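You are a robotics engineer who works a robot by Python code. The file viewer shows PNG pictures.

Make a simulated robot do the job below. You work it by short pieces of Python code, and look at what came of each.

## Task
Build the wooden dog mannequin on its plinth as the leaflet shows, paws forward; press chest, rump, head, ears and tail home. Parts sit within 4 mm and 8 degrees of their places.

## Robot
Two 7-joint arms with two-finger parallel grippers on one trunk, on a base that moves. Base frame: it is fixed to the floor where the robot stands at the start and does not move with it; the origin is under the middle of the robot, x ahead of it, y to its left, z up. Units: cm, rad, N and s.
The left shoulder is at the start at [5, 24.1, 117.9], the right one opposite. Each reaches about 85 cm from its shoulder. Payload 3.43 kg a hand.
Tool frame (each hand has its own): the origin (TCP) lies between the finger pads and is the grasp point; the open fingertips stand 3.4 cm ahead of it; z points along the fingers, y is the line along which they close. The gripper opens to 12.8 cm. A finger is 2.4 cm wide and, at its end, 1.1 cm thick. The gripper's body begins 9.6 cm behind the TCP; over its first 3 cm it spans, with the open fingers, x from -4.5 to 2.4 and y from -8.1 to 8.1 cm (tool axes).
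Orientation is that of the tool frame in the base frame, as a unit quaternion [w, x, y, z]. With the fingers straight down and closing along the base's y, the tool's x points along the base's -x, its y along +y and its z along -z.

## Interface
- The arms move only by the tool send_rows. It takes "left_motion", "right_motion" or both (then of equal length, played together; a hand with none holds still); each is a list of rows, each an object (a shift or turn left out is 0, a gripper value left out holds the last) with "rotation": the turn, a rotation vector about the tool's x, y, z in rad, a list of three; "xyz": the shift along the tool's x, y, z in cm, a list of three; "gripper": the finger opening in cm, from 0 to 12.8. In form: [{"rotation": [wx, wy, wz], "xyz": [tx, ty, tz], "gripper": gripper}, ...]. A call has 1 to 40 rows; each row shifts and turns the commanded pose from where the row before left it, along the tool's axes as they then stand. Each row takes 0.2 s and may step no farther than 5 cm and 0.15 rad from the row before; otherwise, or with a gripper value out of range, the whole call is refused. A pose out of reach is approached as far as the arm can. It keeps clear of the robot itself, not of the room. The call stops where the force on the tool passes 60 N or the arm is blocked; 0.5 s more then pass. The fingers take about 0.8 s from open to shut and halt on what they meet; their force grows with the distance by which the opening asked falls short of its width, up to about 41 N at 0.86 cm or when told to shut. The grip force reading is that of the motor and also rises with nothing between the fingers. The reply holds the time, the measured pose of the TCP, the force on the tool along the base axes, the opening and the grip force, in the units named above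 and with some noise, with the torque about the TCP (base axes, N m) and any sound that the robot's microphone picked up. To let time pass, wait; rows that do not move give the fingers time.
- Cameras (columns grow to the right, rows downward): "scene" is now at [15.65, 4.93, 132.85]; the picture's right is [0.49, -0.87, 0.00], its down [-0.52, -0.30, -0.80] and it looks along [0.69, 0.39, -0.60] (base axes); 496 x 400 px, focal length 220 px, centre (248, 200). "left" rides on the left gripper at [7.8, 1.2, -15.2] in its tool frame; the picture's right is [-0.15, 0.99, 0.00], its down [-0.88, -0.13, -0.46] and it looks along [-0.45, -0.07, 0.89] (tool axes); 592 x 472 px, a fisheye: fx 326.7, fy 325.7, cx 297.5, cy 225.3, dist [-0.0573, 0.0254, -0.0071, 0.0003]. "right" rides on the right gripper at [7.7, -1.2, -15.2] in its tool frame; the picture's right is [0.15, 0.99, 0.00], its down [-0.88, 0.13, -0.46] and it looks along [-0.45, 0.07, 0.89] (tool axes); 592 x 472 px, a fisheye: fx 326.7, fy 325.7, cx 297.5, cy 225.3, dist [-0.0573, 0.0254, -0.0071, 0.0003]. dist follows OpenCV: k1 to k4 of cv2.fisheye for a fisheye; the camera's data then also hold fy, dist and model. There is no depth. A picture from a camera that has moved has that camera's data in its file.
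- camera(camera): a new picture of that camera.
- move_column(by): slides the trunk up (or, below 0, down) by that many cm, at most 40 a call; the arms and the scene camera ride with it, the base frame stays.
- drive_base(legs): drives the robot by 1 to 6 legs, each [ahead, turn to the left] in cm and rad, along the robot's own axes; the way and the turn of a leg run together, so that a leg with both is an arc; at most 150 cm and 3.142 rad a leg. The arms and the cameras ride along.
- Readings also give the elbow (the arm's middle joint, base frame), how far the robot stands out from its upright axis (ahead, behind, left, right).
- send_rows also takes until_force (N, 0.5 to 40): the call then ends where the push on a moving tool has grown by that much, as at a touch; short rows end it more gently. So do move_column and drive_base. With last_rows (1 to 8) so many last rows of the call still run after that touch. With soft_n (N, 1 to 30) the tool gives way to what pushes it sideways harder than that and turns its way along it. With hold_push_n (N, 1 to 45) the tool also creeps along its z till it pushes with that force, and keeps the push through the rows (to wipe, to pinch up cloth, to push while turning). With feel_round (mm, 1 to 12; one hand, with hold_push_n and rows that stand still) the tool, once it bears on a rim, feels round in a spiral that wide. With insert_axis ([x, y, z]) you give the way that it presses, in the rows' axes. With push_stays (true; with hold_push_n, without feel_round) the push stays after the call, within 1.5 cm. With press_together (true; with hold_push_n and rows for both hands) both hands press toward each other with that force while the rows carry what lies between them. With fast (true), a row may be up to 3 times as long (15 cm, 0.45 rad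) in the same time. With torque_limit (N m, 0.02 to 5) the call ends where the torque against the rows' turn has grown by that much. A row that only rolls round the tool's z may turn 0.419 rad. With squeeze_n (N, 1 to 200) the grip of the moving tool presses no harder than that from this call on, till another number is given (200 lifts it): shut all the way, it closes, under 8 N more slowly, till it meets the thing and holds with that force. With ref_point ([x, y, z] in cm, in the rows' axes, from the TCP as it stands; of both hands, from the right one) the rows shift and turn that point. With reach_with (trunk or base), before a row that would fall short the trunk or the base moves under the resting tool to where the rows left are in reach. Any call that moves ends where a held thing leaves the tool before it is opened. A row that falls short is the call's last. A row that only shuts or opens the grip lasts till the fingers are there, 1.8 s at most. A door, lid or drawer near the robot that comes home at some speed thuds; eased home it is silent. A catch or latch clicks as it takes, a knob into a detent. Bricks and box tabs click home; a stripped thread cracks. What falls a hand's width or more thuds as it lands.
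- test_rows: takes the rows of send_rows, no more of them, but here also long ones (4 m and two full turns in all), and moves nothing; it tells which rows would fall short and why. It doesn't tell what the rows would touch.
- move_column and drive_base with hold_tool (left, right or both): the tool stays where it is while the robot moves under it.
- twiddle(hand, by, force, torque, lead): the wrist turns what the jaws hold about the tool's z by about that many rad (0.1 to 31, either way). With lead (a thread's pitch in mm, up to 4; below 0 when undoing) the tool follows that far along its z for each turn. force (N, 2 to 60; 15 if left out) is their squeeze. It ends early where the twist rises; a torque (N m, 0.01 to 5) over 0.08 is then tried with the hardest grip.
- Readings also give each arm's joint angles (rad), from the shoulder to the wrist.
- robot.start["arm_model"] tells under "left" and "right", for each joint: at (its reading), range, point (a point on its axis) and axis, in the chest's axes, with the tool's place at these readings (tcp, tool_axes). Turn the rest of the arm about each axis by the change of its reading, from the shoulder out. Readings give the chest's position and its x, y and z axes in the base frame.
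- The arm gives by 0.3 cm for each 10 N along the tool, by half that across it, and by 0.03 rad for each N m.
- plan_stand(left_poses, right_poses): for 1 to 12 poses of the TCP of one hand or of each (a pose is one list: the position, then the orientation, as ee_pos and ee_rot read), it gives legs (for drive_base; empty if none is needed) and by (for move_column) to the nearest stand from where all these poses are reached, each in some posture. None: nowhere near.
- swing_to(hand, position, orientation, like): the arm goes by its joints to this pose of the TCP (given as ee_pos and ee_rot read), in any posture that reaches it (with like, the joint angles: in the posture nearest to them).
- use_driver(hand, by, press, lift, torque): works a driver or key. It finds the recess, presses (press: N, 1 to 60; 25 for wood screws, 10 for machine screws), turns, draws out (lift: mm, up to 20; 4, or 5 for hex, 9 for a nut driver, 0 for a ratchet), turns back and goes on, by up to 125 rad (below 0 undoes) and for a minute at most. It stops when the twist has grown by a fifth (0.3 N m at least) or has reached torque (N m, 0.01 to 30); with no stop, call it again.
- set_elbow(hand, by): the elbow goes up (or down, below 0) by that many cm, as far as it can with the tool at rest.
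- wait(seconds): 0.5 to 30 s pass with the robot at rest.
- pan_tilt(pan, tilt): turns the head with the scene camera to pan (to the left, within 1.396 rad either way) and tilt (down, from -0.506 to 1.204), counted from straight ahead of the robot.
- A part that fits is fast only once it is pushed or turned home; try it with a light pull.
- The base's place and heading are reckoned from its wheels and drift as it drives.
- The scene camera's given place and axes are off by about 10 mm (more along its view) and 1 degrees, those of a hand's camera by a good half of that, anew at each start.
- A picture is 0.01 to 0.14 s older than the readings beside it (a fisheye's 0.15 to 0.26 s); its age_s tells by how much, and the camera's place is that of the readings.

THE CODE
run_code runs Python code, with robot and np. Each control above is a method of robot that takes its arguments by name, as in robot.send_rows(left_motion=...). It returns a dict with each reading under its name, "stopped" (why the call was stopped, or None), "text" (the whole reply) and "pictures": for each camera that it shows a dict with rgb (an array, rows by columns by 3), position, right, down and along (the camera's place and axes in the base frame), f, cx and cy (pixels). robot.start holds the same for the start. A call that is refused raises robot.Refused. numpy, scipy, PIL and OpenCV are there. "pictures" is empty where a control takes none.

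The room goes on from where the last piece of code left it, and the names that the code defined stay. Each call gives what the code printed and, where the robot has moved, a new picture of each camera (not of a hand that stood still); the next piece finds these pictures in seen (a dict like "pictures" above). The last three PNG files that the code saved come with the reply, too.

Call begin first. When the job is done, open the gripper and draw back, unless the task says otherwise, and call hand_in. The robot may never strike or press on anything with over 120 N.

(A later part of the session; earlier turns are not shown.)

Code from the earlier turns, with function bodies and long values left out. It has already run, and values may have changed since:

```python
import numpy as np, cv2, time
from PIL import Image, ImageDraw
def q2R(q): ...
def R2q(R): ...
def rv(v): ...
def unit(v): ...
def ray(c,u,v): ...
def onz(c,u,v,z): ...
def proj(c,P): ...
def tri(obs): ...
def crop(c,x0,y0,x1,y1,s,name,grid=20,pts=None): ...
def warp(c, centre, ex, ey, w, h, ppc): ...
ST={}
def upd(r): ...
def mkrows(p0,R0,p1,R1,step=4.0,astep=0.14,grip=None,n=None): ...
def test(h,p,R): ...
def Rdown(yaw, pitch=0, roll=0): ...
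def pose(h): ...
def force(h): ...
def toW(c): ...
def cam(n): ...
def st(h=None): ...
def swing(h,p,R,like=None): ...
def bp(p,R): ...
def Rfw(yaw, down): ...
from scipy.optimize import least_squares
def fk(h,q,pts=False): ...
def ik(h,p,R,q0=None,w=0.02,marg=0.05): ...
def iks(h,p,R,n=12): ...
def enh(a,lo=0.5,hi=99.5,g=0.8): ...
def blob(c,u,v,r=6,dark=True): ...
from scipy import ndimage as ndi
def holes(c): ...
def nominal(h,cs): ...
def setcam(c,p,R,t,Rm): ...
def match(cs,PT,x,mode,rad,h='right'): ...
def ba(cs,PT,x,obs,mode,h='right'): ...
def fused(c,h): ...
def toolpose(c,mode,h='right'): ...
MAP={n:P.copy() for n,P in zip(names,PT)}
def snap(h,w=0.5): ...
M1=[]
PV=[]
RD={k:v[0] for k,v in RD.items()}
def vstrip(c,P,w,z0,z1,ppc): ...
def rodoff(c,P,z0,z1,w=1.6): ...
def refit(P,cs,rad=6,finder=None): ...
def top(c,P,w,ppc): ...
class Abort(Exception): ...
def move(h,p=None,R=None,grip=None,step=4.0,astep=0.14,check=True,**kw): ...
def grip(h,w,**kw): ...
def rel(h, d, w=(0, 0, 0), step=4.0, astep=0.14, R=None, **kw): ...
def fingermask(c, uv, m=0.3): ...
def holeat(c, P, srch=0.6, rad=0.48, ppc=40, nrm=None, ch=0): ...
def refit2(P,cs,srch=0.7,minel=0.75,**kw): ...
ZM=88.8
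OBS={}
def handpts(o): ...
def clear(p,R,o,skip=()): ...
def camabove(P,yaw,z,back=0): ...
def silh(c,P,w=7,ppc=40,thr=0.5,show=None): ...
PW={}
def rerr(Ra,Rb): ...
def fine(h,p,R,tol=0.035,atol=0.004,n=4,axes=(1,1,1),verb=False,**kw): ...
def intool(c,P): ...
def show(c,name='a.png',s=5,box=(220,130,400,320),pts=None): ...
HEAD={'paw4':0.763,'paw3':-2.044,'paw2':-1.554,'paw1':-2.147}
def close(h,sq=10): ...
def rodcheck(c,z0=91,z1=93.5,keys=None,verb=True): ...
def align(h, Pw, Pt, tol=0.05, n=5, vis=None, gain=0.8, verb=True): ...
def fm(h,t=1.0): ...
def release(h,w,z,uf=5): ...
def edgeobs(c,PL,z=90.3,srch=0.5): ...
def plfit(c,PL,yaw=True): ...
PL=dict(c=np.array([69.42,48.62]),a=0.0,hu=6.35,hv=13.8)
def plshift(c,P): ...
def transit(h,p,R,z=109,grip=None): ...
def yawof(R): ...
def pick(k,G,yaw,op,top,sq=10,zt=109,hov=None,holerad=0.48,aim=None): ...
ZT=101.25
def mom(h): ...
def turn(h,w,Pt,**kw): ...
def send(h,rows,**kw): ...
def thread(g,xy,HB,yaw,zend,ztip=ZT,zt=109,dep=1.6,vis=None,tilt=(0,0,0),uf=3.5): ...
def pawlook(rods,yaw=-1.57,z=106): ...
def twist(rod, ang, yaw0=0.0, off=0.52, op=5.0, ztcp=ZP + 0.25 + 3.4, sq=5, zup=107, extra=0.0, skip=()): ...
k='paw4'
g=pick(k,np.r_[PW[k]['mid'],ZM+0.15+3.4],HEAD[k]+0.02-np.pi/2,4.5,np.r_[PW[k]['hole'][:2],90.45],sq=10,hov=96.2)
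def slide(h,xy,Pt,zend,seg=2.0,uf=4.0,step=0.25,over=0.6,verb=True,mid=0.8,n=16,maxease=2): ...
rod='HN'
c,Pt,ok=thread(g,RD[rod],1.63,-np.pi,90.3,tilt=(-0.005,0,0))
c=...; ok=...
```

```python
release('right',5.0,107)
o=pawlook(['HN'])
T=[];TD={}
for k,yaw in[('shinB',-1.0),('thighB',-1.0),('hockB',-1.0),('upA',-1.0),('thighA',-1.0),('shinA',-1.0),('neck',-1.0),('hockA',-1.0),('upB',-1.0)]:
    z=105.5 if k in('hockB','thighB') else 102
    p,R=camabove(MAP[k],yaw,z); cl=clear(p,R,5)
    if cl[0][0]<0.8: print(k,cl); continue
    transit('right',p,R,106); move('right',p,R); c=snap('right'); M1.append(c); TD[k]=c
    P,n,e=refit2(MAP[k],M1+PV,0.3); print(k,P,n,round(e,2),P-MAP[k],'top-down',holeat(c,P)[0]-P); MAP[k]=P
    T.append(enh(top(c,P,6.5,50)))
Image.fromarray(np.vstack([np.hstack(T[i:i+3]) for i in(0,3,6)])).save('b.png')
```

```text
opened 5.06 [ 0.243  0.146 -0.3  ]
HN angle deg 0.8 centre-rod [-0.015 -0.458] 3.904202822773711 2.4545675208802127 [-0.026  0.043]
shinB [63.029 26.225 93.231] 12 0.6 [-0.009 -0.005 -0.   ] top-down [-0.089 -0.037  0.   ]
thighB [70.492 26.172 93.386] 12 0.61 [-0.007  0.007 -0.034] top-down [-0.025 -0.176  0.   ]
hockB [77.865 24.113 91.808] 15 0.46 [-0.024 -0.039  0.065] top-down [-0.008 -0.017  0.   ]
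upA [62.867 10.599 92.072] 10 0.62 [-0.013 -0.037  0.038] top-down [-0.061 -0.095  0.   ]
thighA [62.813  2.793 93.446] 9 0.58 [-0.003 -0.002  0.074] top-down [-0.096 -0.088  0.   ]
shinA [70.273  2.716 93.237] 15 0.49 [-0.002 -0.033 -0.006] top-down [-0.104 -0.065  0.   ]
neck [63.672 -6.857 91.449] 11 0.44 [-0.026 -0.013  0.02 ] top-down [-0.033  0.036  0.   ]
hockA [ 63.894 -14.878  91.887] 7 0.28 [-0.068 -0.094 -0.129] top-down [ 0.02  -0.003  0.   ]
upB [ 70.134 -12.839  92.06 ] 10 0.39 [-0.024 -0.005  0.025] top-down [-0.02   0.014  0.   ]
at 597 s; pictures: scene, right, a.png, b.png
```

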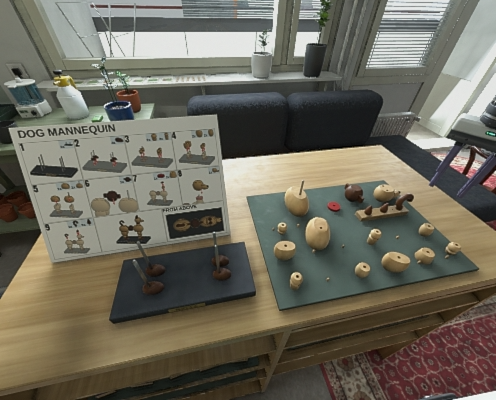

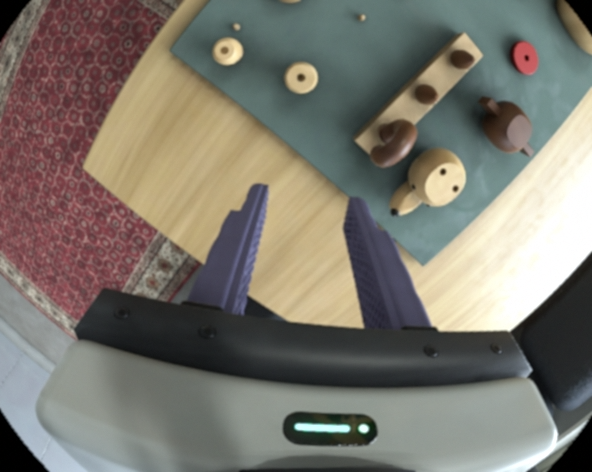

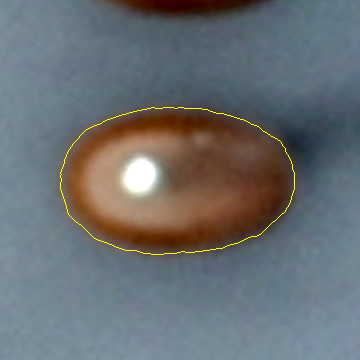

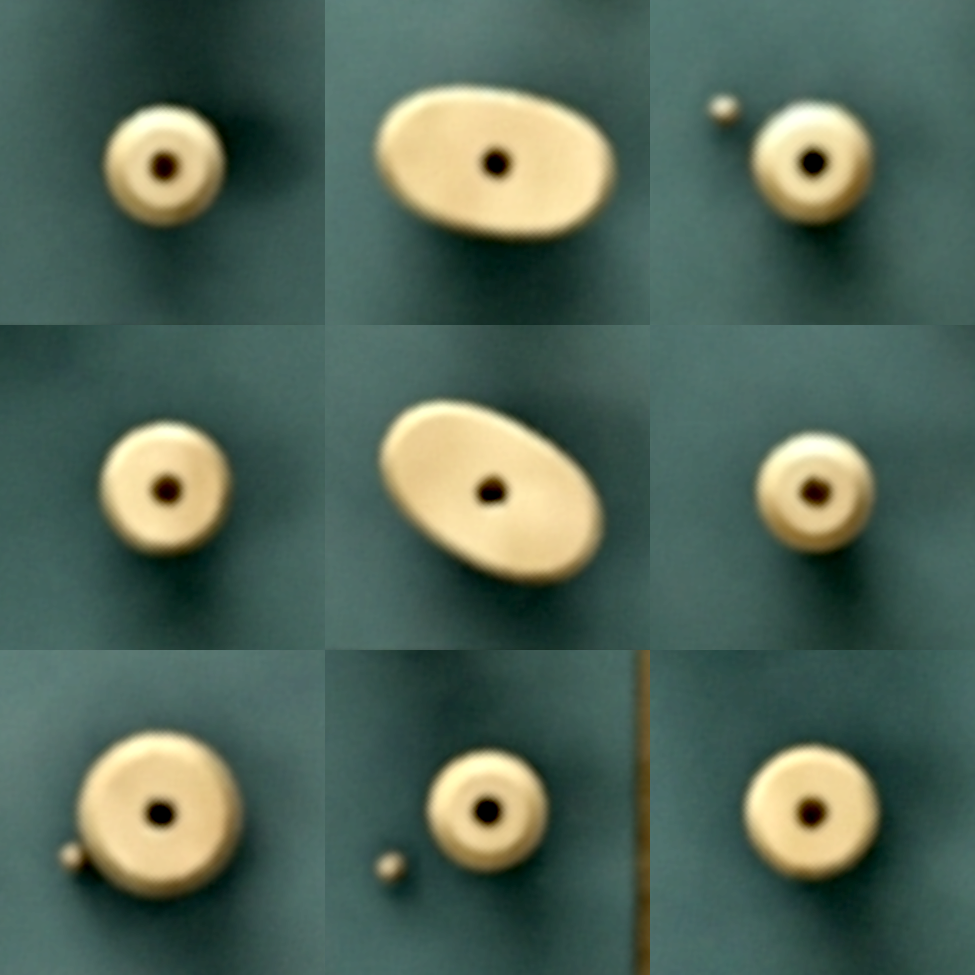

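```python
for k in TD:
    MAP[k][:2]=0.6*MAP[k][:2]+0.4*holeat(TD[k],MAP[k])[0][:2]
for k,z in dict(shinA=93.24,shinB=93.24,hockA=91.84,hockB=91.84,upA=92.06,upB=92.06,thighA=93.43,thighB=93.43).items(): MAP[k][2]=z
k='shinB'
g=pick(k,np.r_[MAP[k][:2],ZM+1.2+3.4],-0.3,4.0,MAP[k],sq=12); print(g)
```

```text
clear [(3.39, 'thighB'), (3.47, 'peg6'), (7.74, 'rodFN')]
hover err [-0.061 -0.047  0.115] [0.001 0.003 0.003] [-0.006  0.01 ]
grasp err [-0.032  0.03  -0.092] [0.001 0.005 0.003]
closed 2.25 10.4 F [ 0.073  0.291 -0.6  ]
hole [0.025 0.037 0.252] [ 0.045 -0.015  0.231] [ 0.056 -0.023  0.242] F [-0.364  0.194  0.   ] 2.25
{'H': array([ 0.056, -0.023,  0.242]), 'up': array([-0.003, -0.   , -1.   ]), 'Rg': array([[-0.954,  0.299,  0.003],
       [ 0.299,  0.954, -0.001],
       [-0.003, -0.   , -1.   ]])}
at 615 s; pictures: scene, right, a.png
```

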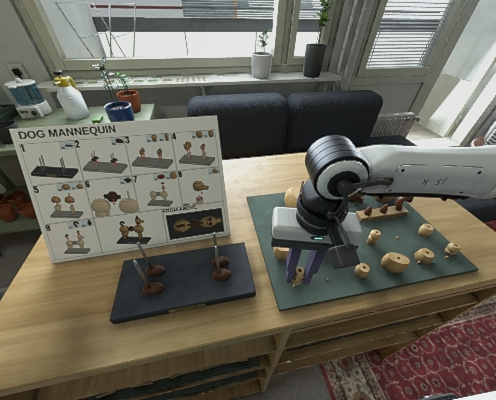

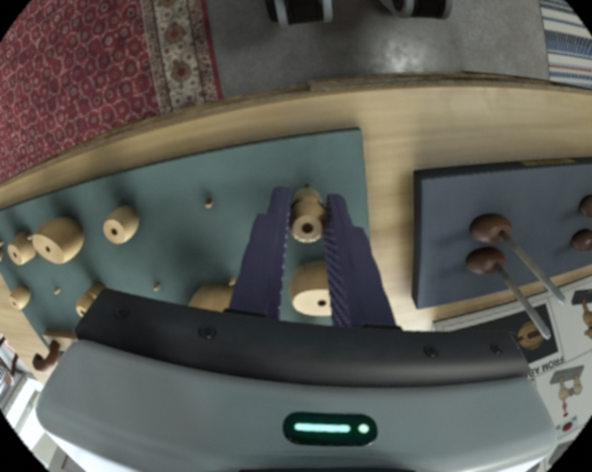

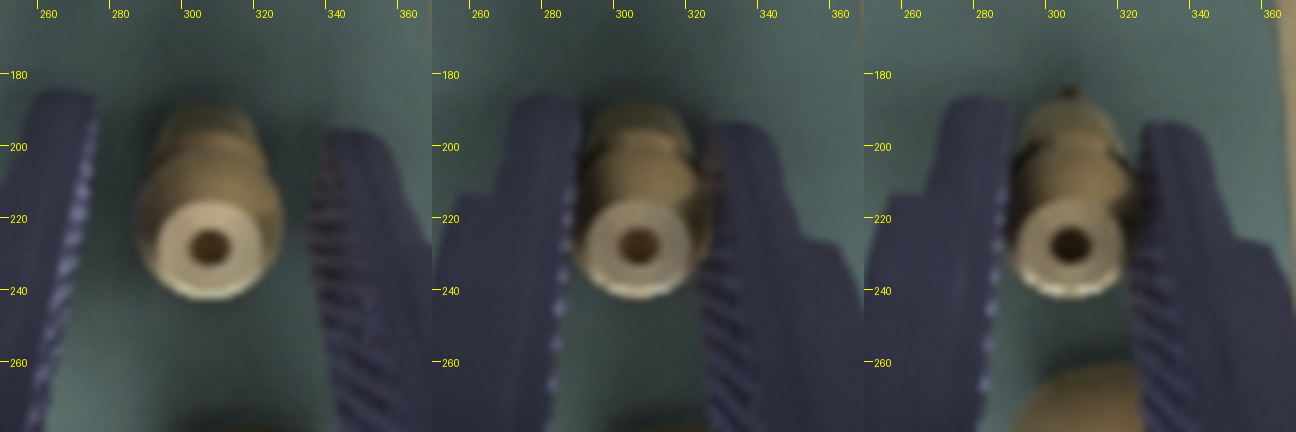

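```python
rel('right',[0,0,2],step=0.5,until_force=6)
rod='FF'
c,Pt,ok=thread(g,RD[rod],4.44,0,91.93,dep=2.0)
if ok:
    c,ok=slide('right',(c['P']+c['R']@Pt),Pt,91.93,uf=5,mid=2.0); print(ok); show(c,box=(250,130,370,290),s=4)
```

```text
align [-0.09  -0.039 -0.548] [-0.017 -0.027]
  align [-0.081 -0.04  -0.154] [-0.    -0.088]
  align [ 0.031  0.053 -0.045] [-0.043 -0.109]
  align [-0.014 -0.069  0.006] [-0.039 -0.046]
  align [ 0.052  0.062 -0.091] [-0.014 -0.137]
rot [0.002 0.006 0.001]
entered [70.986 41.533 99.145] [ 0.388 -0.097  0.7  ] [ 0.012  0.007 -0.03 ] hole [ 0.05  -0.019  0.242]
  slide [70.98  41.535 99.143] F [-0.218 -0.049  0.1  ] M [-0.03  -0.008  0.   ]
  slide [70.991 41.482 97.17 ] F [-0.024  0.728 -0.6  ] M [0.007 0.024 0.01 ]
  slide [70.99  41.584 95.184] F [-0.267  0.582  0.2  ] M [-0.003  0.041 -0.02 ]
  slide [71.109 41.603 93.212] F [-1.989 -0.534  1.3  ] M [-0.024 -0.003 -0.01 ]
  slide [71.102 41.577 92.454] F [-0.315  0.388  0.6  ] M [-0.027  0.006  0.01 ]
   STOP stopped in row 10 (right hand): the force on the tool changed by as much as
  down [71.085 41.456 91.867] [ 0.364 -0.606 -0.1  ] [-0.002 -0.01   0.02 ]
True
at 646 s; pictures: scene, right, b.png, a.png
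```

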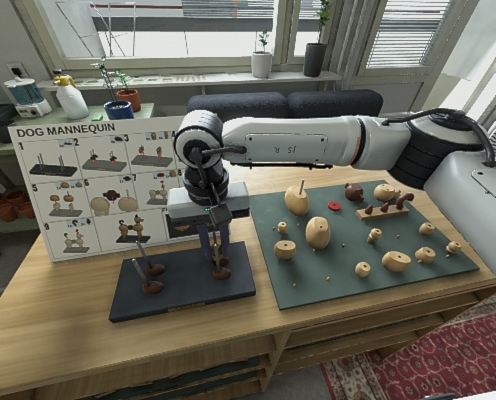

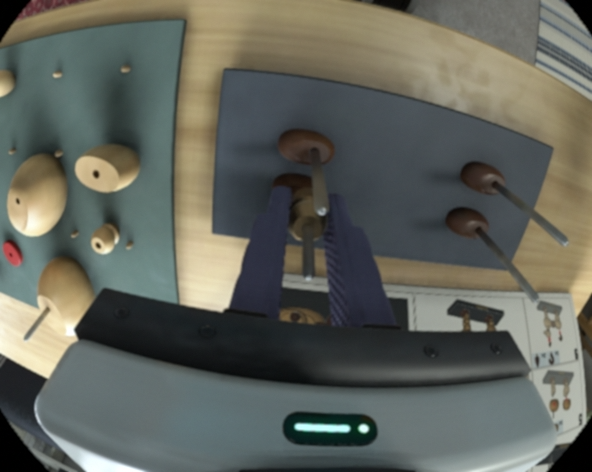

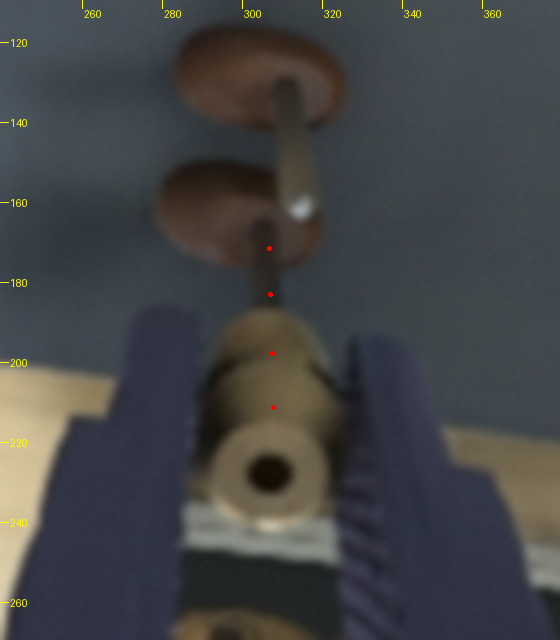

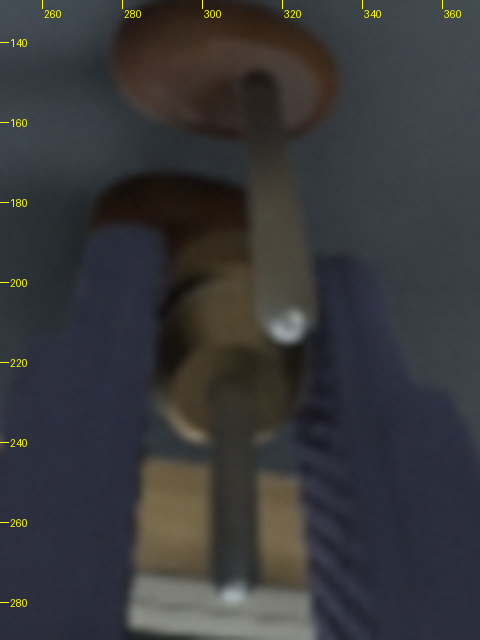

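```python
release('right',3.6,108)
k='shinA'
g=pick(k,np.r_[MAP[k][:2],ZM+1.2+3.4],-0.6,4.0,MAP[k],sq=12); print(g['H'],g['up'])
assert 2.0<ST['right_opening']<2.5 and np.abs(g['H'][:2]).max()<0.25
rel('right',[0,0,2],step=0.5,until_force=6)
rod='FN'
c,Pt,ok=thread(g,RD[rod],4.44,0,91.9,dep=2.0)
if ok:
    c,ok=slide('right',(c['P']+c['R']@Pt),Pt,91.9,uf=5,mid=2.0); print(ok); show(c,'c.png',box=(250,130,370,290),s=4)
```

```text
opened 3.61 [ 1.625 -0.097 -0.1  ]
clear [(2.39, 'thighA'), (3.88, 'peg5'), (4.09, 'peg4')]
hover err [-0.001  0.01   0.053] [ 0.    -0.     0.002] [0.011 0.038]
grasp err [ 0.031  0.029 -0.1  ] [0.001 0.    0.002]
closed 2.23 10.6 F [-0.364  0.606 -0.5  ]
hole [-0.037  0.047  0.26 ] [-0.049 -0.011  0.268] [-0.007 -0.029  0.264] F [0.146 0.17  0.1  ] 2.23
[-0.007 -0.029  0.264] [-0.001 -0.001 -1.   ]
  align [ 0.028  0.044 -0.524] [-0.051 -0.078]
  align [ 0.024 -0.075 -0.211] [-0.03  -0.089]
  align [ 0.031  0.027 -0.014] [-0.082 -0.085]
rot [-0.006  0.006 -0.007]
entered [67.728 41.501 99.353] [ 0.412 -0.    -0.6  ] [ 0.039 -0.01   0.   ] hole [ 0.002 -0.026  0.264]
  slide [67.728 41.5   99.353] F [ 0.146  0.17  -0.5  ] M [ 0.017  0.009 -0.   ]
  slide [67.826 41.605 97.234] F [-0.315 -0.024  0.7  ] M [-0.002 -0.018  0.02 ]
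  slide [67.771 41.549 95.213] F [ 0.776 -0.194 -0.3  ] M [ 0.017  0.028 -0.   ]
  slide [67.778 41.62  93.331] F [ 2.45  -0.922  1.2  ] M [0.006 0.03  0.03 ]
  slide [67.793 41.613 92.34 ] F [0.34  0.534 0.1  ] M [-0.024  0.012  0.01 ]
   STOP stopped in row 11 (right hand): the force on the tool changed by as much as
  down [67.798 41.602 91.88 ] [-0.145  1.067  0.5  ] [-0.012  0.034 -0.03 ]
True
at 695 s; pictures: scene, right, a.png, b.png, c.png
```

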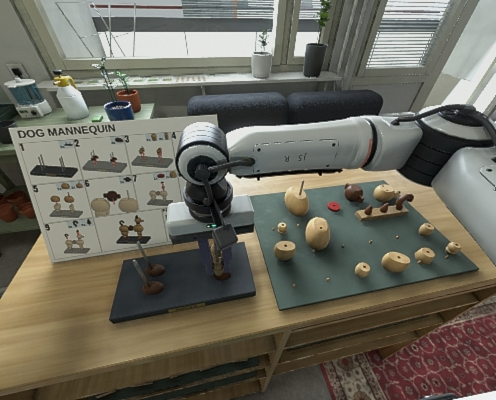

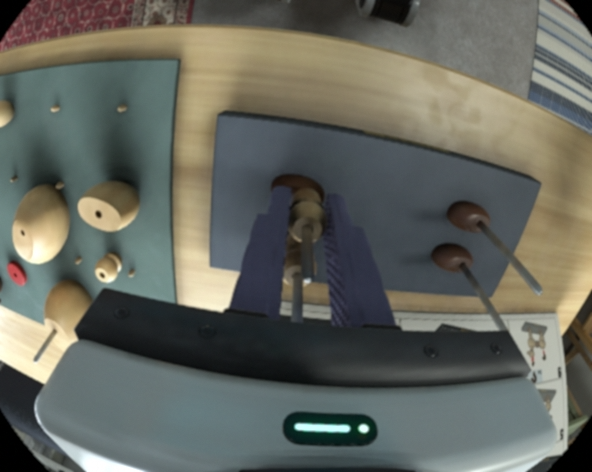

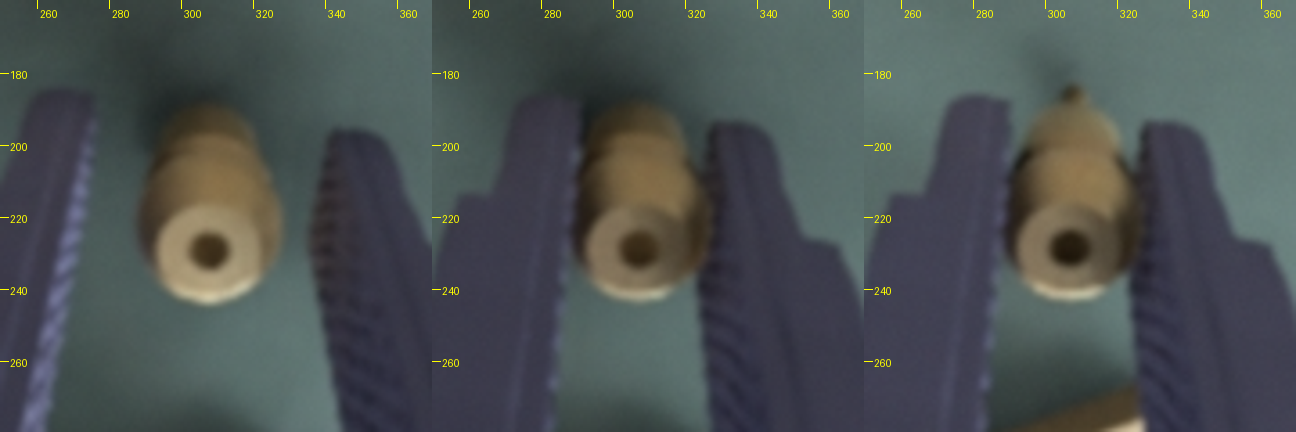

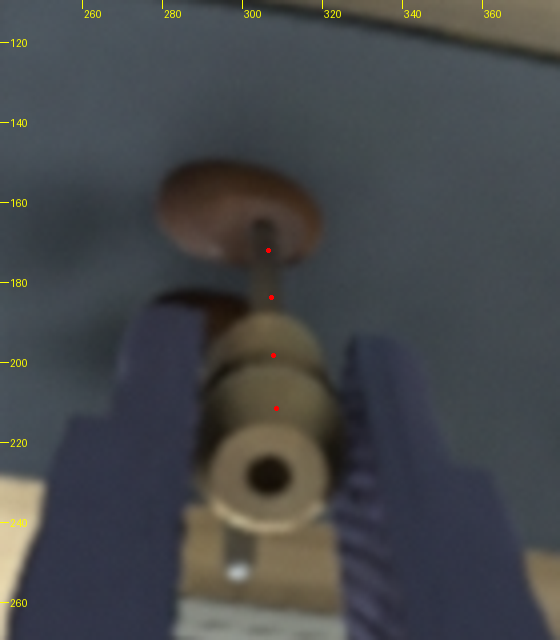

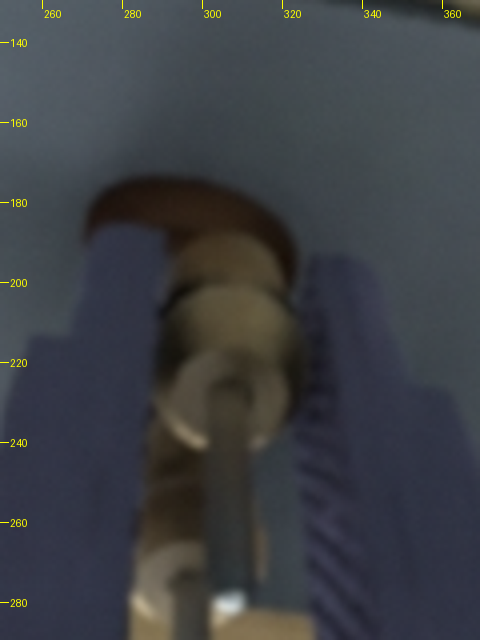

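```python
release('right',3.6,108)
OBS['peg8']=[(62.7,-12.8,0.3,89.9)];OBS['peg7']=[(62.7,-4.95,0.3,89.9)];OBS['peg0']=[(78.9,26.0,0.3,89.9)]
k='hockB'
g=pick(k,np.r_[MAP[k][:2],ZM+0.7+3.4],-1.9,4.0,MAP[k],sq=12); print(g['H'],g['up'])
assert 2.0<ST['right_opening']<2.5 and np.abs(g['H'][:2]).max()<0.25
rod='HF'
c,Pt,ok=thread(g,RD[rod],3.04,0,91.9,dep=2.0)
if ok:
    c,ok=slide('right',(c['P']+c['R']@Pt),Pt,91.9,uf=5,mid=1.5); print(ok); show(c,'c.png',box=(250,130,370,290),s=4)
```

```text
opened 3.61 [-0.364  0.194  0.6  ]
clear [(1.0, 'chest'), (1.3, 'thighB'), (1.57, 'peg0')]
hover err [0.014 0.039 0.201] [-0.003  0.001  0.002] [0.038 0.042]
grasp err [-0.008 -0.077  0.018] [-0.002  0.001  0.001]
closed 2.24 10.0 F [ 0.097  0.388 -0.1  ]
hole [-0.092  0.023  1.042] [-0.087  0.011  1.042] [-0.079  0.023  1.042] F [-0.121 -0.485  0.2  ] 2.24
[-0.079  0.023  1.042] [ 0.002  0.    -1.   ]
  align [ 0.017  0.119 -0.474] [-0.04  -0.052]
  align [-0.004  0.023 -0.085] [-0.051 -0.069]
rot [ 0.004 -0.002 -0.002]
entered [71.373 55.549 99.151] [ 0.194 -0.049 -1.   ] [-0.029  0.007  0.   ] hole [-0.106 -0.009  1.042]
  slide [71.386 55.546 99.161] F [ 0.485 -0.121  0.   ] M [-0.007  0.056 -0.04 ]
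   eased [0.    0.011 0.   ]
  slide [71.411 55.646 97.285] F [ 0.146 -0.655 -0.5  ] M [ 0.056 -0.047  0.   ]
   eased [0.011 0.    0.   ]
  slide [71.317 55.607 95.235] F [3.298 0.412 0.1  ] M [-0.025  0.027 -0.02 ]
  slide [71.342 55.601 93.162] F [1.722 1.94  0.7  ] M [-0.014  0.026 -0.   ]
  slide [71.513 55.68  92.585] F [ 0.121 -0.34   0.1  ] M [-0.013  0.04   0.01 ]
   STOP stopped in row 10 (right hand): the force on the tool changed by as much as
  down [71.327 55.731 91.863] [ 0.728  2.086 -0.2  ] [-0.002 -0.01   0.01 ]
True
at 744 s; pictures: scene, right, a.png, b.png, c.png
```

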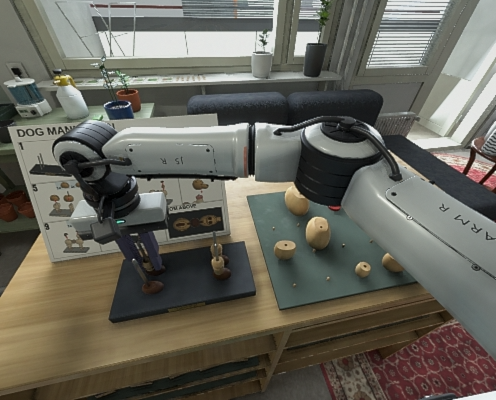

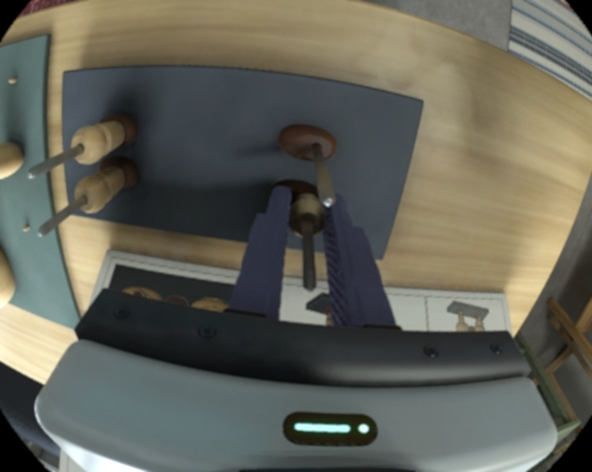

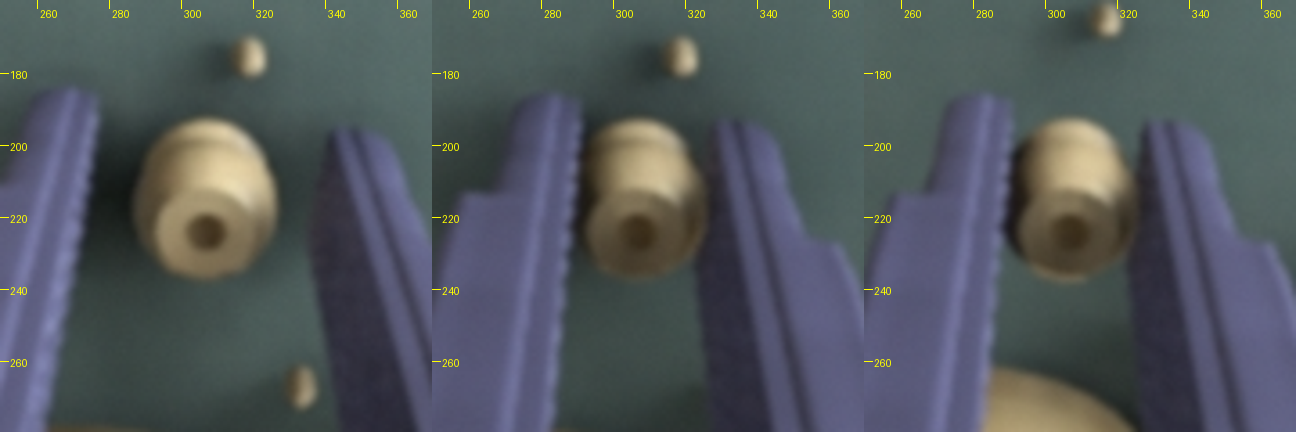

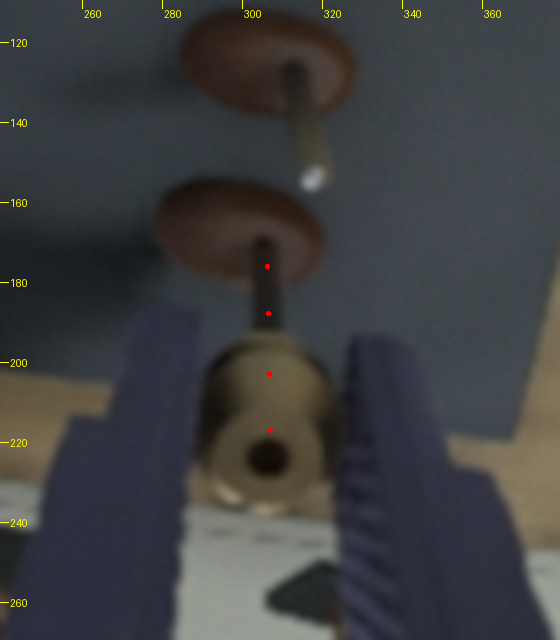

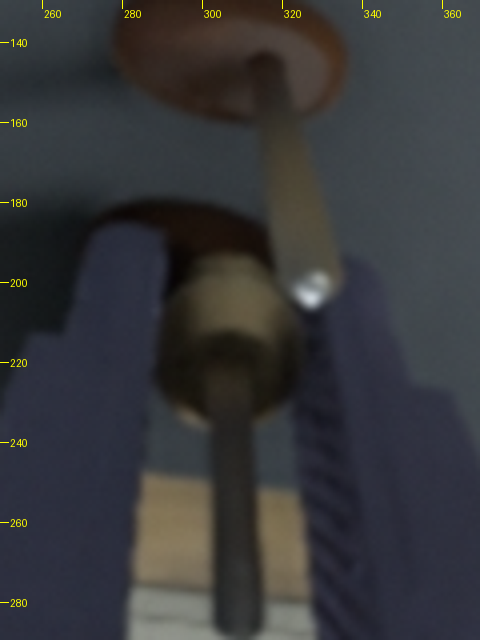

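```python
release('right',3.6,108)
k='hockA'
g=pick(k,np.r_[MAP[k][:2],ZM+0.7+3.4],-1.1,4.0,MAP[k],sq=12); print(g['H'],g['up'])
assert 2.0<ST['right_opening']<2.5 and np.abs(g['H'][:2]).max()<0.25
rod='HN'
c,Pt,ok=thread(g,RD[rod],3.04,0,91.9,dep=2.0)
if ok:
    c,ok=slide('right',(c['P']+c['R']@Pt),Pt,91.9,uf=5,mid=1.5,maxease=0); print(ok); show(c,'c.png',box=(250,130,370,290),s=4)
```

```text
opened 3.66 [-0.194  0.049 -0.6  ]
clear [(1.42, 'upB'), (1.92, 'peg8'), (4.26, 'neck')]
hover err [ 0.047 -0.027 -0.027] [ 0.001 -0.002  0.002] [-0.054 -0.047]
grasp err [0.055 0.04  0.093] [ 0.002 -0.003  0.002]
closed 2.25 10.2 F [-0.461  0.218  0.1  ]
hole [-0.001  0.066  0.967] [-0.033  0.03   0.968] [0.034 0.021 0.967] F [-0.485  0.121 -0.8  ] 2.25
[0.034 0.021 0.967] [-0.    -0.003 -1.   ]
  align [ 0.005  0.021 -0.473] [-0.136  0.029]
  align [ 0.042  0.157 -0.072] [-0.148 -0.109]
  align [ 0.015  0.031 -0.072] [-0.12   0.037]
rot [-0.002  0.004  0.004]
   STOP stopped in row 10 (right hand): the force on the tool changed by as much as
entered [ 67.278  55.503 101.049] [ 1.14   0.024 -0.1  ] [-0.017 -0.027  0.   ] hole [ 0.008 -0.02   0.967]
at 778 s; pictures: scene, right, a.png, b.png
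```

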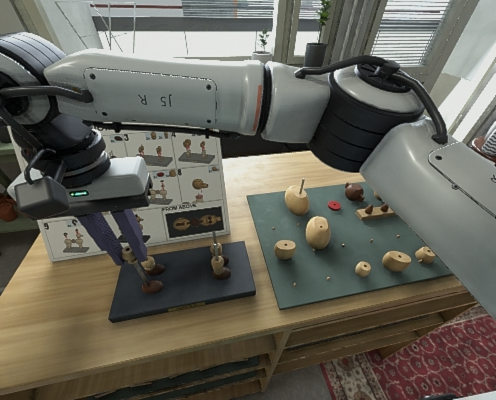

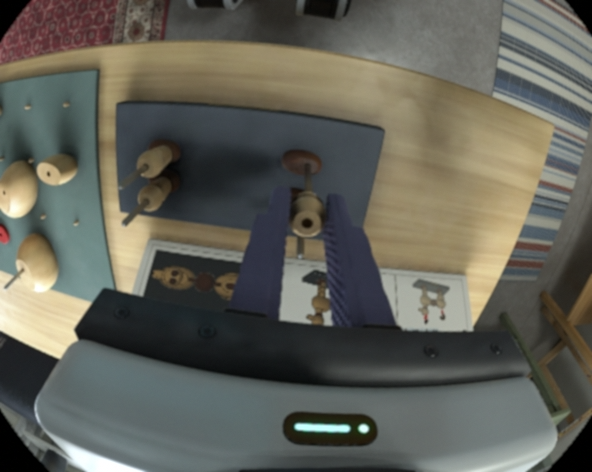

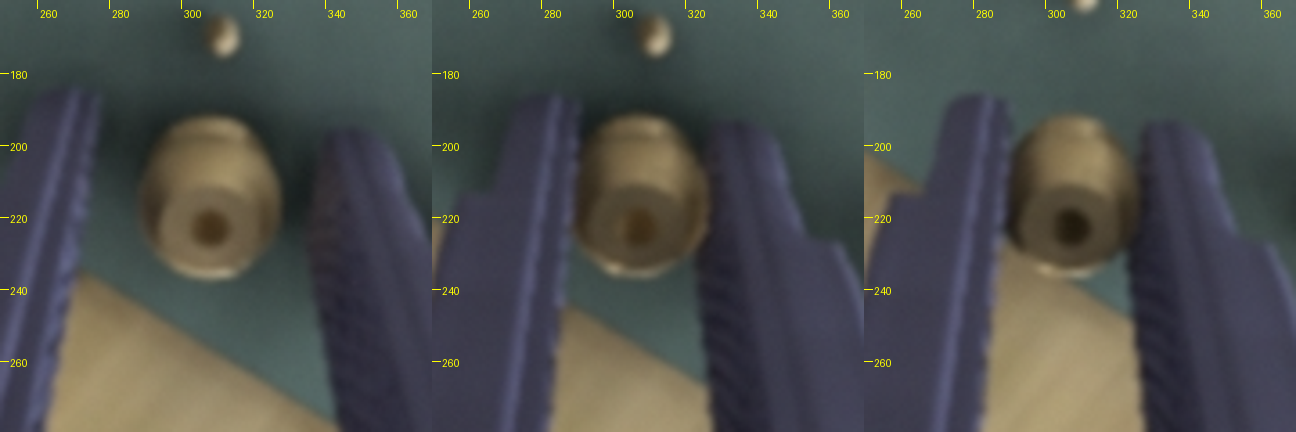

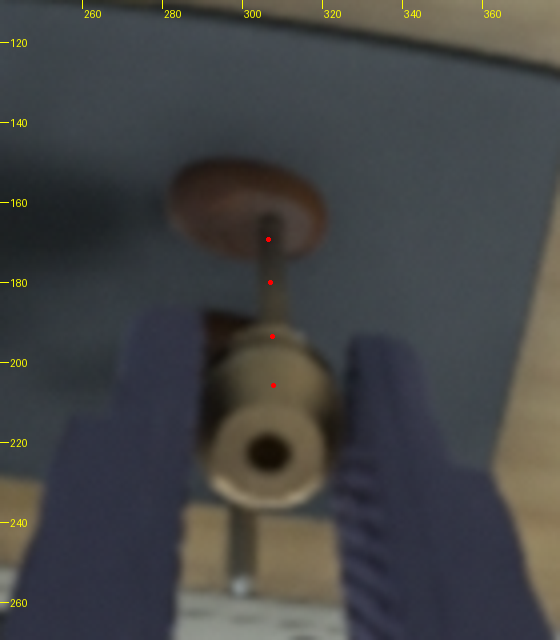

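```python
_pls=plshift
def plshift(c,P):
    d=_pls(c,P)
    if d is None: return None
    b=-c['R'][:2,0]; d=d+0.08*b*np.array([1,0]); return d*np.array([0.6,0.8])
def retry(xy,Pt,ztip=ZT,dep=2.0,uf=3.5,vis=None):
    rel('right',[0,0,0.5],step=0.25)
    c=align('right',np.r_[xy[:2],ztip+0.3],Pt,vis=vis,tol=0.05,n=4,gain=0.7)
    r=rel('right',[0,0,ztip-dep-(c['P']+c['R']@Pt)[2]],step=0.12,until_force=uf); c=snap('right',1.0); P=c['P']+c['R']@Pt
    print('entered',P,force('right'),mom('right')); return c,P[2]<ztip-0.6
c,ok=retry(RD[rod],Pt)
if ok:
    c,ok=slide('right',(c['P']+c['R']@Pt),Pt,91.9,uf=5,mid=1.5,maxease=0); print(ok); show(c,'c.png',box=(250,130,370,290),s=4)
```

```text
align [0.163 0.038 0.034] None
  align [0.158 0.044 0.042] None
  align [-0.106  0.094  0.097] None
  align [0.033 0.082 0.069] None
  align [ 0.013 -0.091  0.125] None
entered [67.471 55.679 99.367] [ 0.121 -0.752 -0.1  ] [ 0.029 -0.007  0.02 ]
  slide [67.465 55.687 99.367] F [-0.34   0.703  0.1  ] M [-0.018 -0.05   0.   ]
  slide [67.405 55.798 97.369] F [-0.679  0.17   0.8  ] M [ 0.015 -0.022 -0.01 ]
  slide [67.489 55.74  95.47 ] F [-1.067 -0.145 -0.1  ] M [ 0.035 -0.024  0.01 ]
  slide [67.456 55.756 93.516] F [-0.097  0.849 -0.2  ] M [-0.012 -0.005  0.01 ]
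  slide [67.421 55.736 92.59 ] F [-0.388  0.922 -0.8  ] M [-0.028  0.012  0.   ]
   STOP stopped in row 11 (right hand): the force on the tool changed by as much as
  down [67.477 55.682 91.97 ] [-0.097  0.849 -0.1  ] [-0.012  0.034  0.   ]
True
at 804 s; pictures: scene, right, c.png
```

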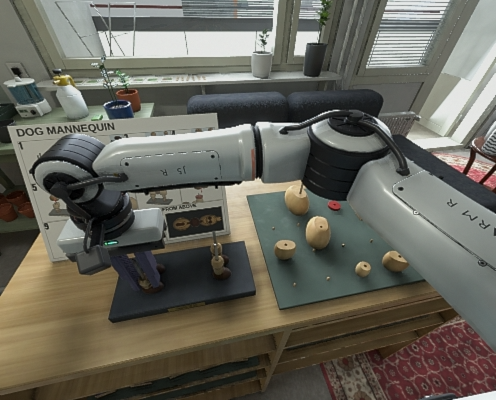

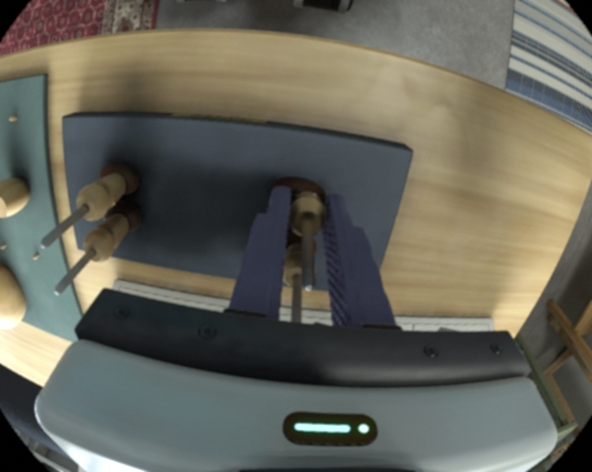

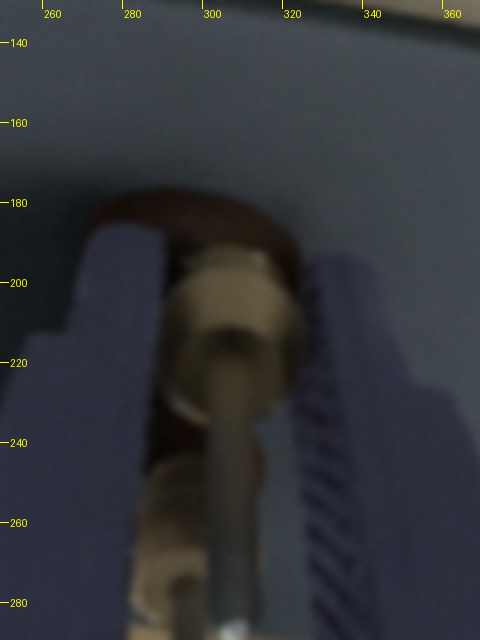

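```python
release('right',3.6,108)
def pawview(name='a.png',z=107):
    T=[]
    for a,b in(('HN','HF'),('FN','FF')):
        M=(RD[a]+RD[b])/2; p,R=camabove(M+[0,-2,0],-1.57,z); transit('right',p,R,z); c=snap('right'); print(plfit(c,PL))
        im=enh(warp(c,[M[0],M[1]-0.5,91.0],[0,-1,0],[-1,0,0],8,8,70),0.5,97)
        for r_ in(a,b):
            y=int(280-(RD[r_][0]-M[0])*70); cv2.line(im,(0,y),(559,y),(0,255,0),1)
        T.append(im)
    Image.fromarray(np.hstack(T)).save(name)
pawview()
```

```text
opened 3.67 [ 0.8    0.315 -0.5  ]
(array([-0.005,  0.001, -0.001]), array([18, 24,  0,  4]), np.float64(0.006730800470558062))
(array([ 0.08 , -0.099, -0.002]), array([13, 11,  0, 11]), np.float64(0.006937878984031906))
at 813 s; pictures: scene, right, a.png
```

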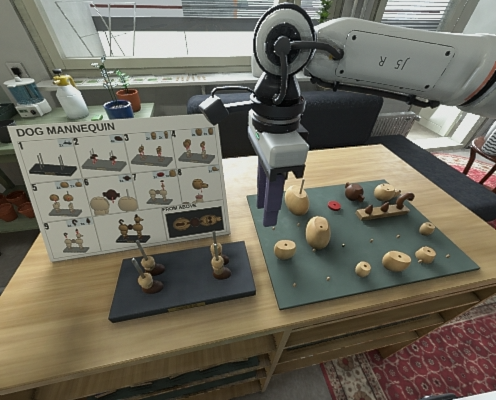

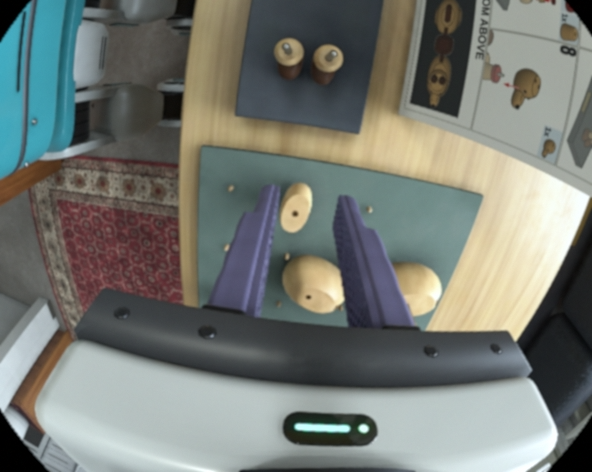

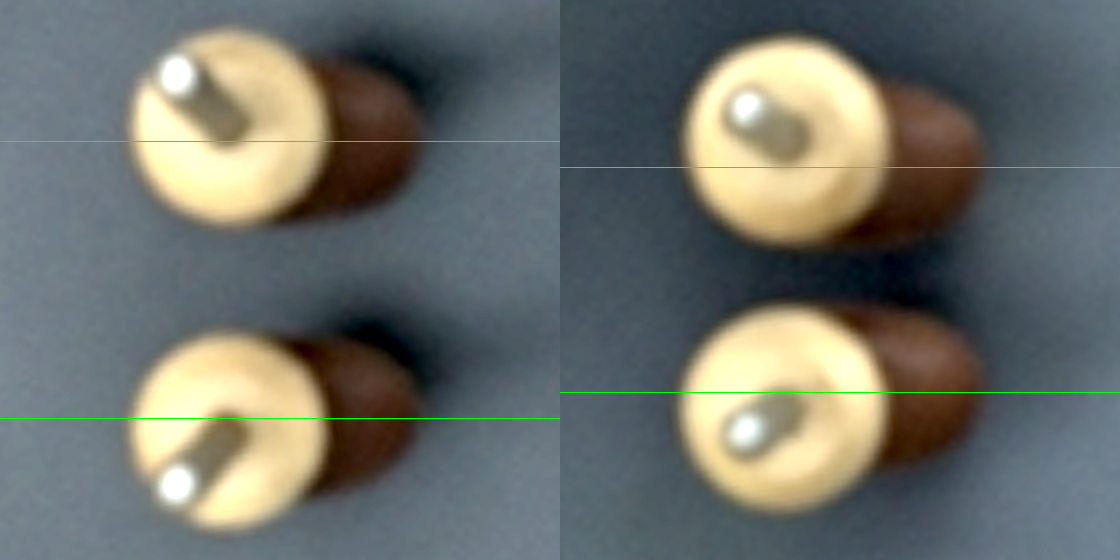

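```python
def silb(c,P,w=7,ppc=50,thr=0.5):
    a=warp(c,P,[0,-1,0],[-1,0,0],w,w,ppc).astype(float); n=a.shape[0]
    f=ndi.gaussian_filter(a[...,0]-0.8*a[...,2],1.0)
    bg=np.median(np.r_[f[0],f[-1],f[:,0],f[:,-1]]); fg=np.percentile(f[n//2-45:n//2+45,n//2-45:n//2+45],60)
    m=ndi.binary_fill_holes(f>bg+thr*(fg-bg)); lab,_=ndi.label(m); m=lab==lab[n//2,n//2]
    cn=max(cv2.findContours(m.astype(np.uint8),cv2.RETR_EXTERNAL,cv2.CHAIN_APPROX_NONE)[0],key=len)
    r_,c_=np.nonzero(m); UV=np.c_[P[0]-((r_+.5)/ppc-w/2),P[1]-((c_+.5)/ppc-w/2)]
    ce=UV.mean(0); ev,E=np.linalg.eigh(np.cov(UV.T)); ax=E[:,1]
    im=enh(a); cv2.drawContours(im,[cn],-1,(255,0,0),1)
    l=(UV-ce)@ax; t=(UV-ce)@E[:,0]
    return dict(c=ce,ang=np.arctan2(ax[1],ax[0])%np.pi,len=l.max()-l.min(),wid=t.max()-t.min(),mid=ce+ax*(l.max()+l.min())/2,im=im)
for k in('thighA','thighB'):
    s_=silb(TD[k],MAP[k]-[0,0,0.8]); print(k,{a:b for a,b in s_.items() if a!='im'},MAP[k]); HEAD[k]=s_['ang']
k='thighB'
g=pick(k,np.r_[MAP[k][:2],ZM+1.6+3.4],HEAD[k]-np.pi/2,6.2,MAP[k],sq=12); print(g['H'],g['up'])
```

```text
thighA {'c': array([62.758,  2.716]), 'ang': np.float64(1.0385081265576923), 'len': np.float64(4.828905825395564), 'wid': np.float64(2.9071259472226343), 'mid': array([62.761,  2.722])} [62.775  2.758 93.43 ]
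thighB {'c': array([70.513, 26.026]), 'ang': np.float64(1.4042357864793524), 'len': np.float64(4.823442911394874), 'wid': np.float64(2.8804484317152483), 'mid': array([70.515, 26.04 ])} [70.482 26.102 93.43 ]
clear [(2.53, 'rump'), (3.09, 'peg3'), (5.99, 'peg6')]
hover err [-0.05   0.001 -0.01 ] [0.004 0.003 0.003] [0.11  0.011]
grasp err [-0.009 -0.031  0.064] [0.004 0.002 0.003]
closed 4.83 7.8 F [-1.043  0.364 -0.7  ]
hole [ 0.019 -0.051  0.306] [-0.014 -0.015  0.293] [-0.017 -0.014  0.3  ] F [-0.073  0.534  0.9  ] 4.83
[-0.017 -0.014  0.3  ] [ 0.005 -0.002 -1.   ]
at 828 s; pictures: scene, right, a.png
```

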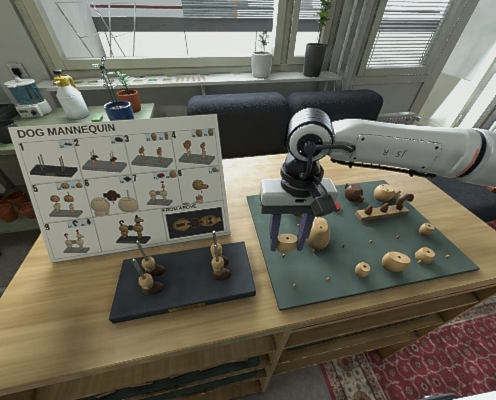

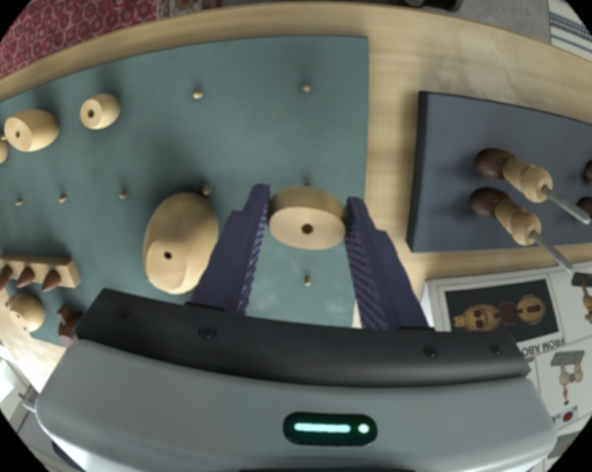

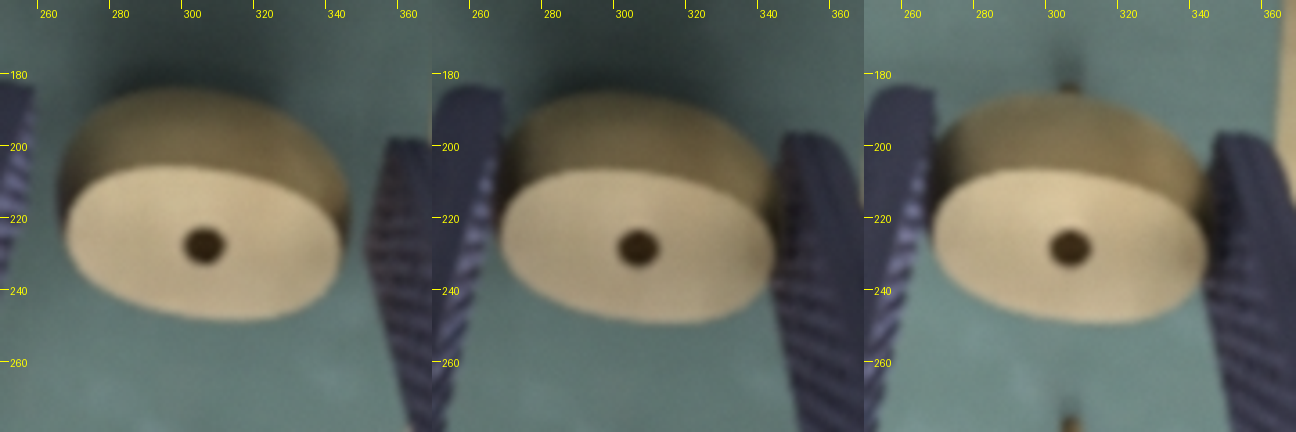

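```python
def topface(c,P,w=6.5,ppc=50,ex=None,ey=None,fr=0.86):
    a=warp(c,P,ex,ey,w,w,ppc).astype(float); n=a.shape[0]
    f=ndi.gaussian_filter(a[...,0],1.5); xs=(np.arange(n)+.5)/ppc-w/2; X,Y=np.meshgrid(xs,xs)
    # strongest bright-to-dark edge along rays
    pts=[]
    for t in np.arange(0,2*np.pi,0.1):
        r0=1/np.hypot(np.cos(t)/2.05,np.sin(t)/1.22); rr=np.arange(r0-0.35,r0+0.35,0.01)
        pr=ndi.map_coordinates(f,[(rr*np.sin(t)+w/2)*ppc-.5,(rr*np.cos(t)+w/2)*ppc-.5],order=1); gd=np.abs(np.gradient(pr)); i=gd.argmax()
        pts.append((rr[i]*np.cos(t),rr[i]*np.sin(t)))
    pts=np.array(pts)
    def res(z):
        d=pts-z[:2]; x=d@[np.cos(z[2]),np.sin(z[2])]; y=d@[-np.sin(z[2]),np.cos(z[2])]
        return ((np.abs(x/z[3])**z[5]+np.abs(y/z[4])**z[5])**(1/z[5])-1)*1.5
    s_=least_squares(res,[0,0,0,2.05,1.22,2.2],loss='cauchy',f_scale=0.02)
    im=enh(a)
    for x,y in pts: cv2.circle(im,(int((x+w/2)*ppc),int((y+w/2)*ppc)),1,(255,0,0),-1)
    return s_.x,im
c=snap('right'); z_,im=topface(c,c['P']+c['R']@g['H'],ex=c['R'][:,1],ey=-c['R'][:,0]); print(z_,np.degrees(z_[2])); Image.fromarray(im).save('a.png')
# ex=+y tool, ey=-x tool: at yaw 0 that is (+v,+u); a positive angle turns +v toward +u, i.e. clockwise
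dy=z_[2]
rel('right',[0,0,2],step=0.5,until_force=6)
rod='HF'
c,Pt,ok=thread(g,RD[rod]+[0,0.05,0],4.63,dy,94.94,dep=2.0,zt=110)
if ok:
    c,ok=slide('right',(c['P']+c['R']@Pt),Pt,94.94,uf=5,mid=2.3,maxease=0); print(ok); show(c,'c.png',box=(240,130,380,290),s=4)
```

```text
[-0.001  0.001  0.013  2.14   1.286  2.265] 0.7676156412292701
  align [-0.013 -0.024 -0.751] [0.044 0.005]
  align [ 0.012 -0.033 -0.162] [ 0.045 -0.012]
rot [ 0.005 -0.004 -0.002]
entered [71.44  55.674 99.213] [0.461 0.194 0.1  ] [-0.002  0.032 -0.02 ] hole [ 0.006 -0.014  0.3  ]
  slide [71.441 55.675 99.215] F [ 0.582  0.267 -0.2  ] M [-0.041  0.003  0.01 ]
  slide [71.386 55.62  97.148] F [ 1.989 -1.94   0.3  ] M [ 0.027  0.038 -0.02 ]
  slide [71.511 55.628 95.629] F [-0.703 -1.164 -0.5  ] M [ 0.072 -0.019 -0.01 ]
   STOP stopped in row 10 (right hand): the force on the tool changed by as much as
  down [71.492 55.635 94.875] [-0.679 -0.655  0.4  ] [-0.01   0.044  0.   ]
True
at 852 s; pictures: scene, right, a.png, b.png, c.png
```

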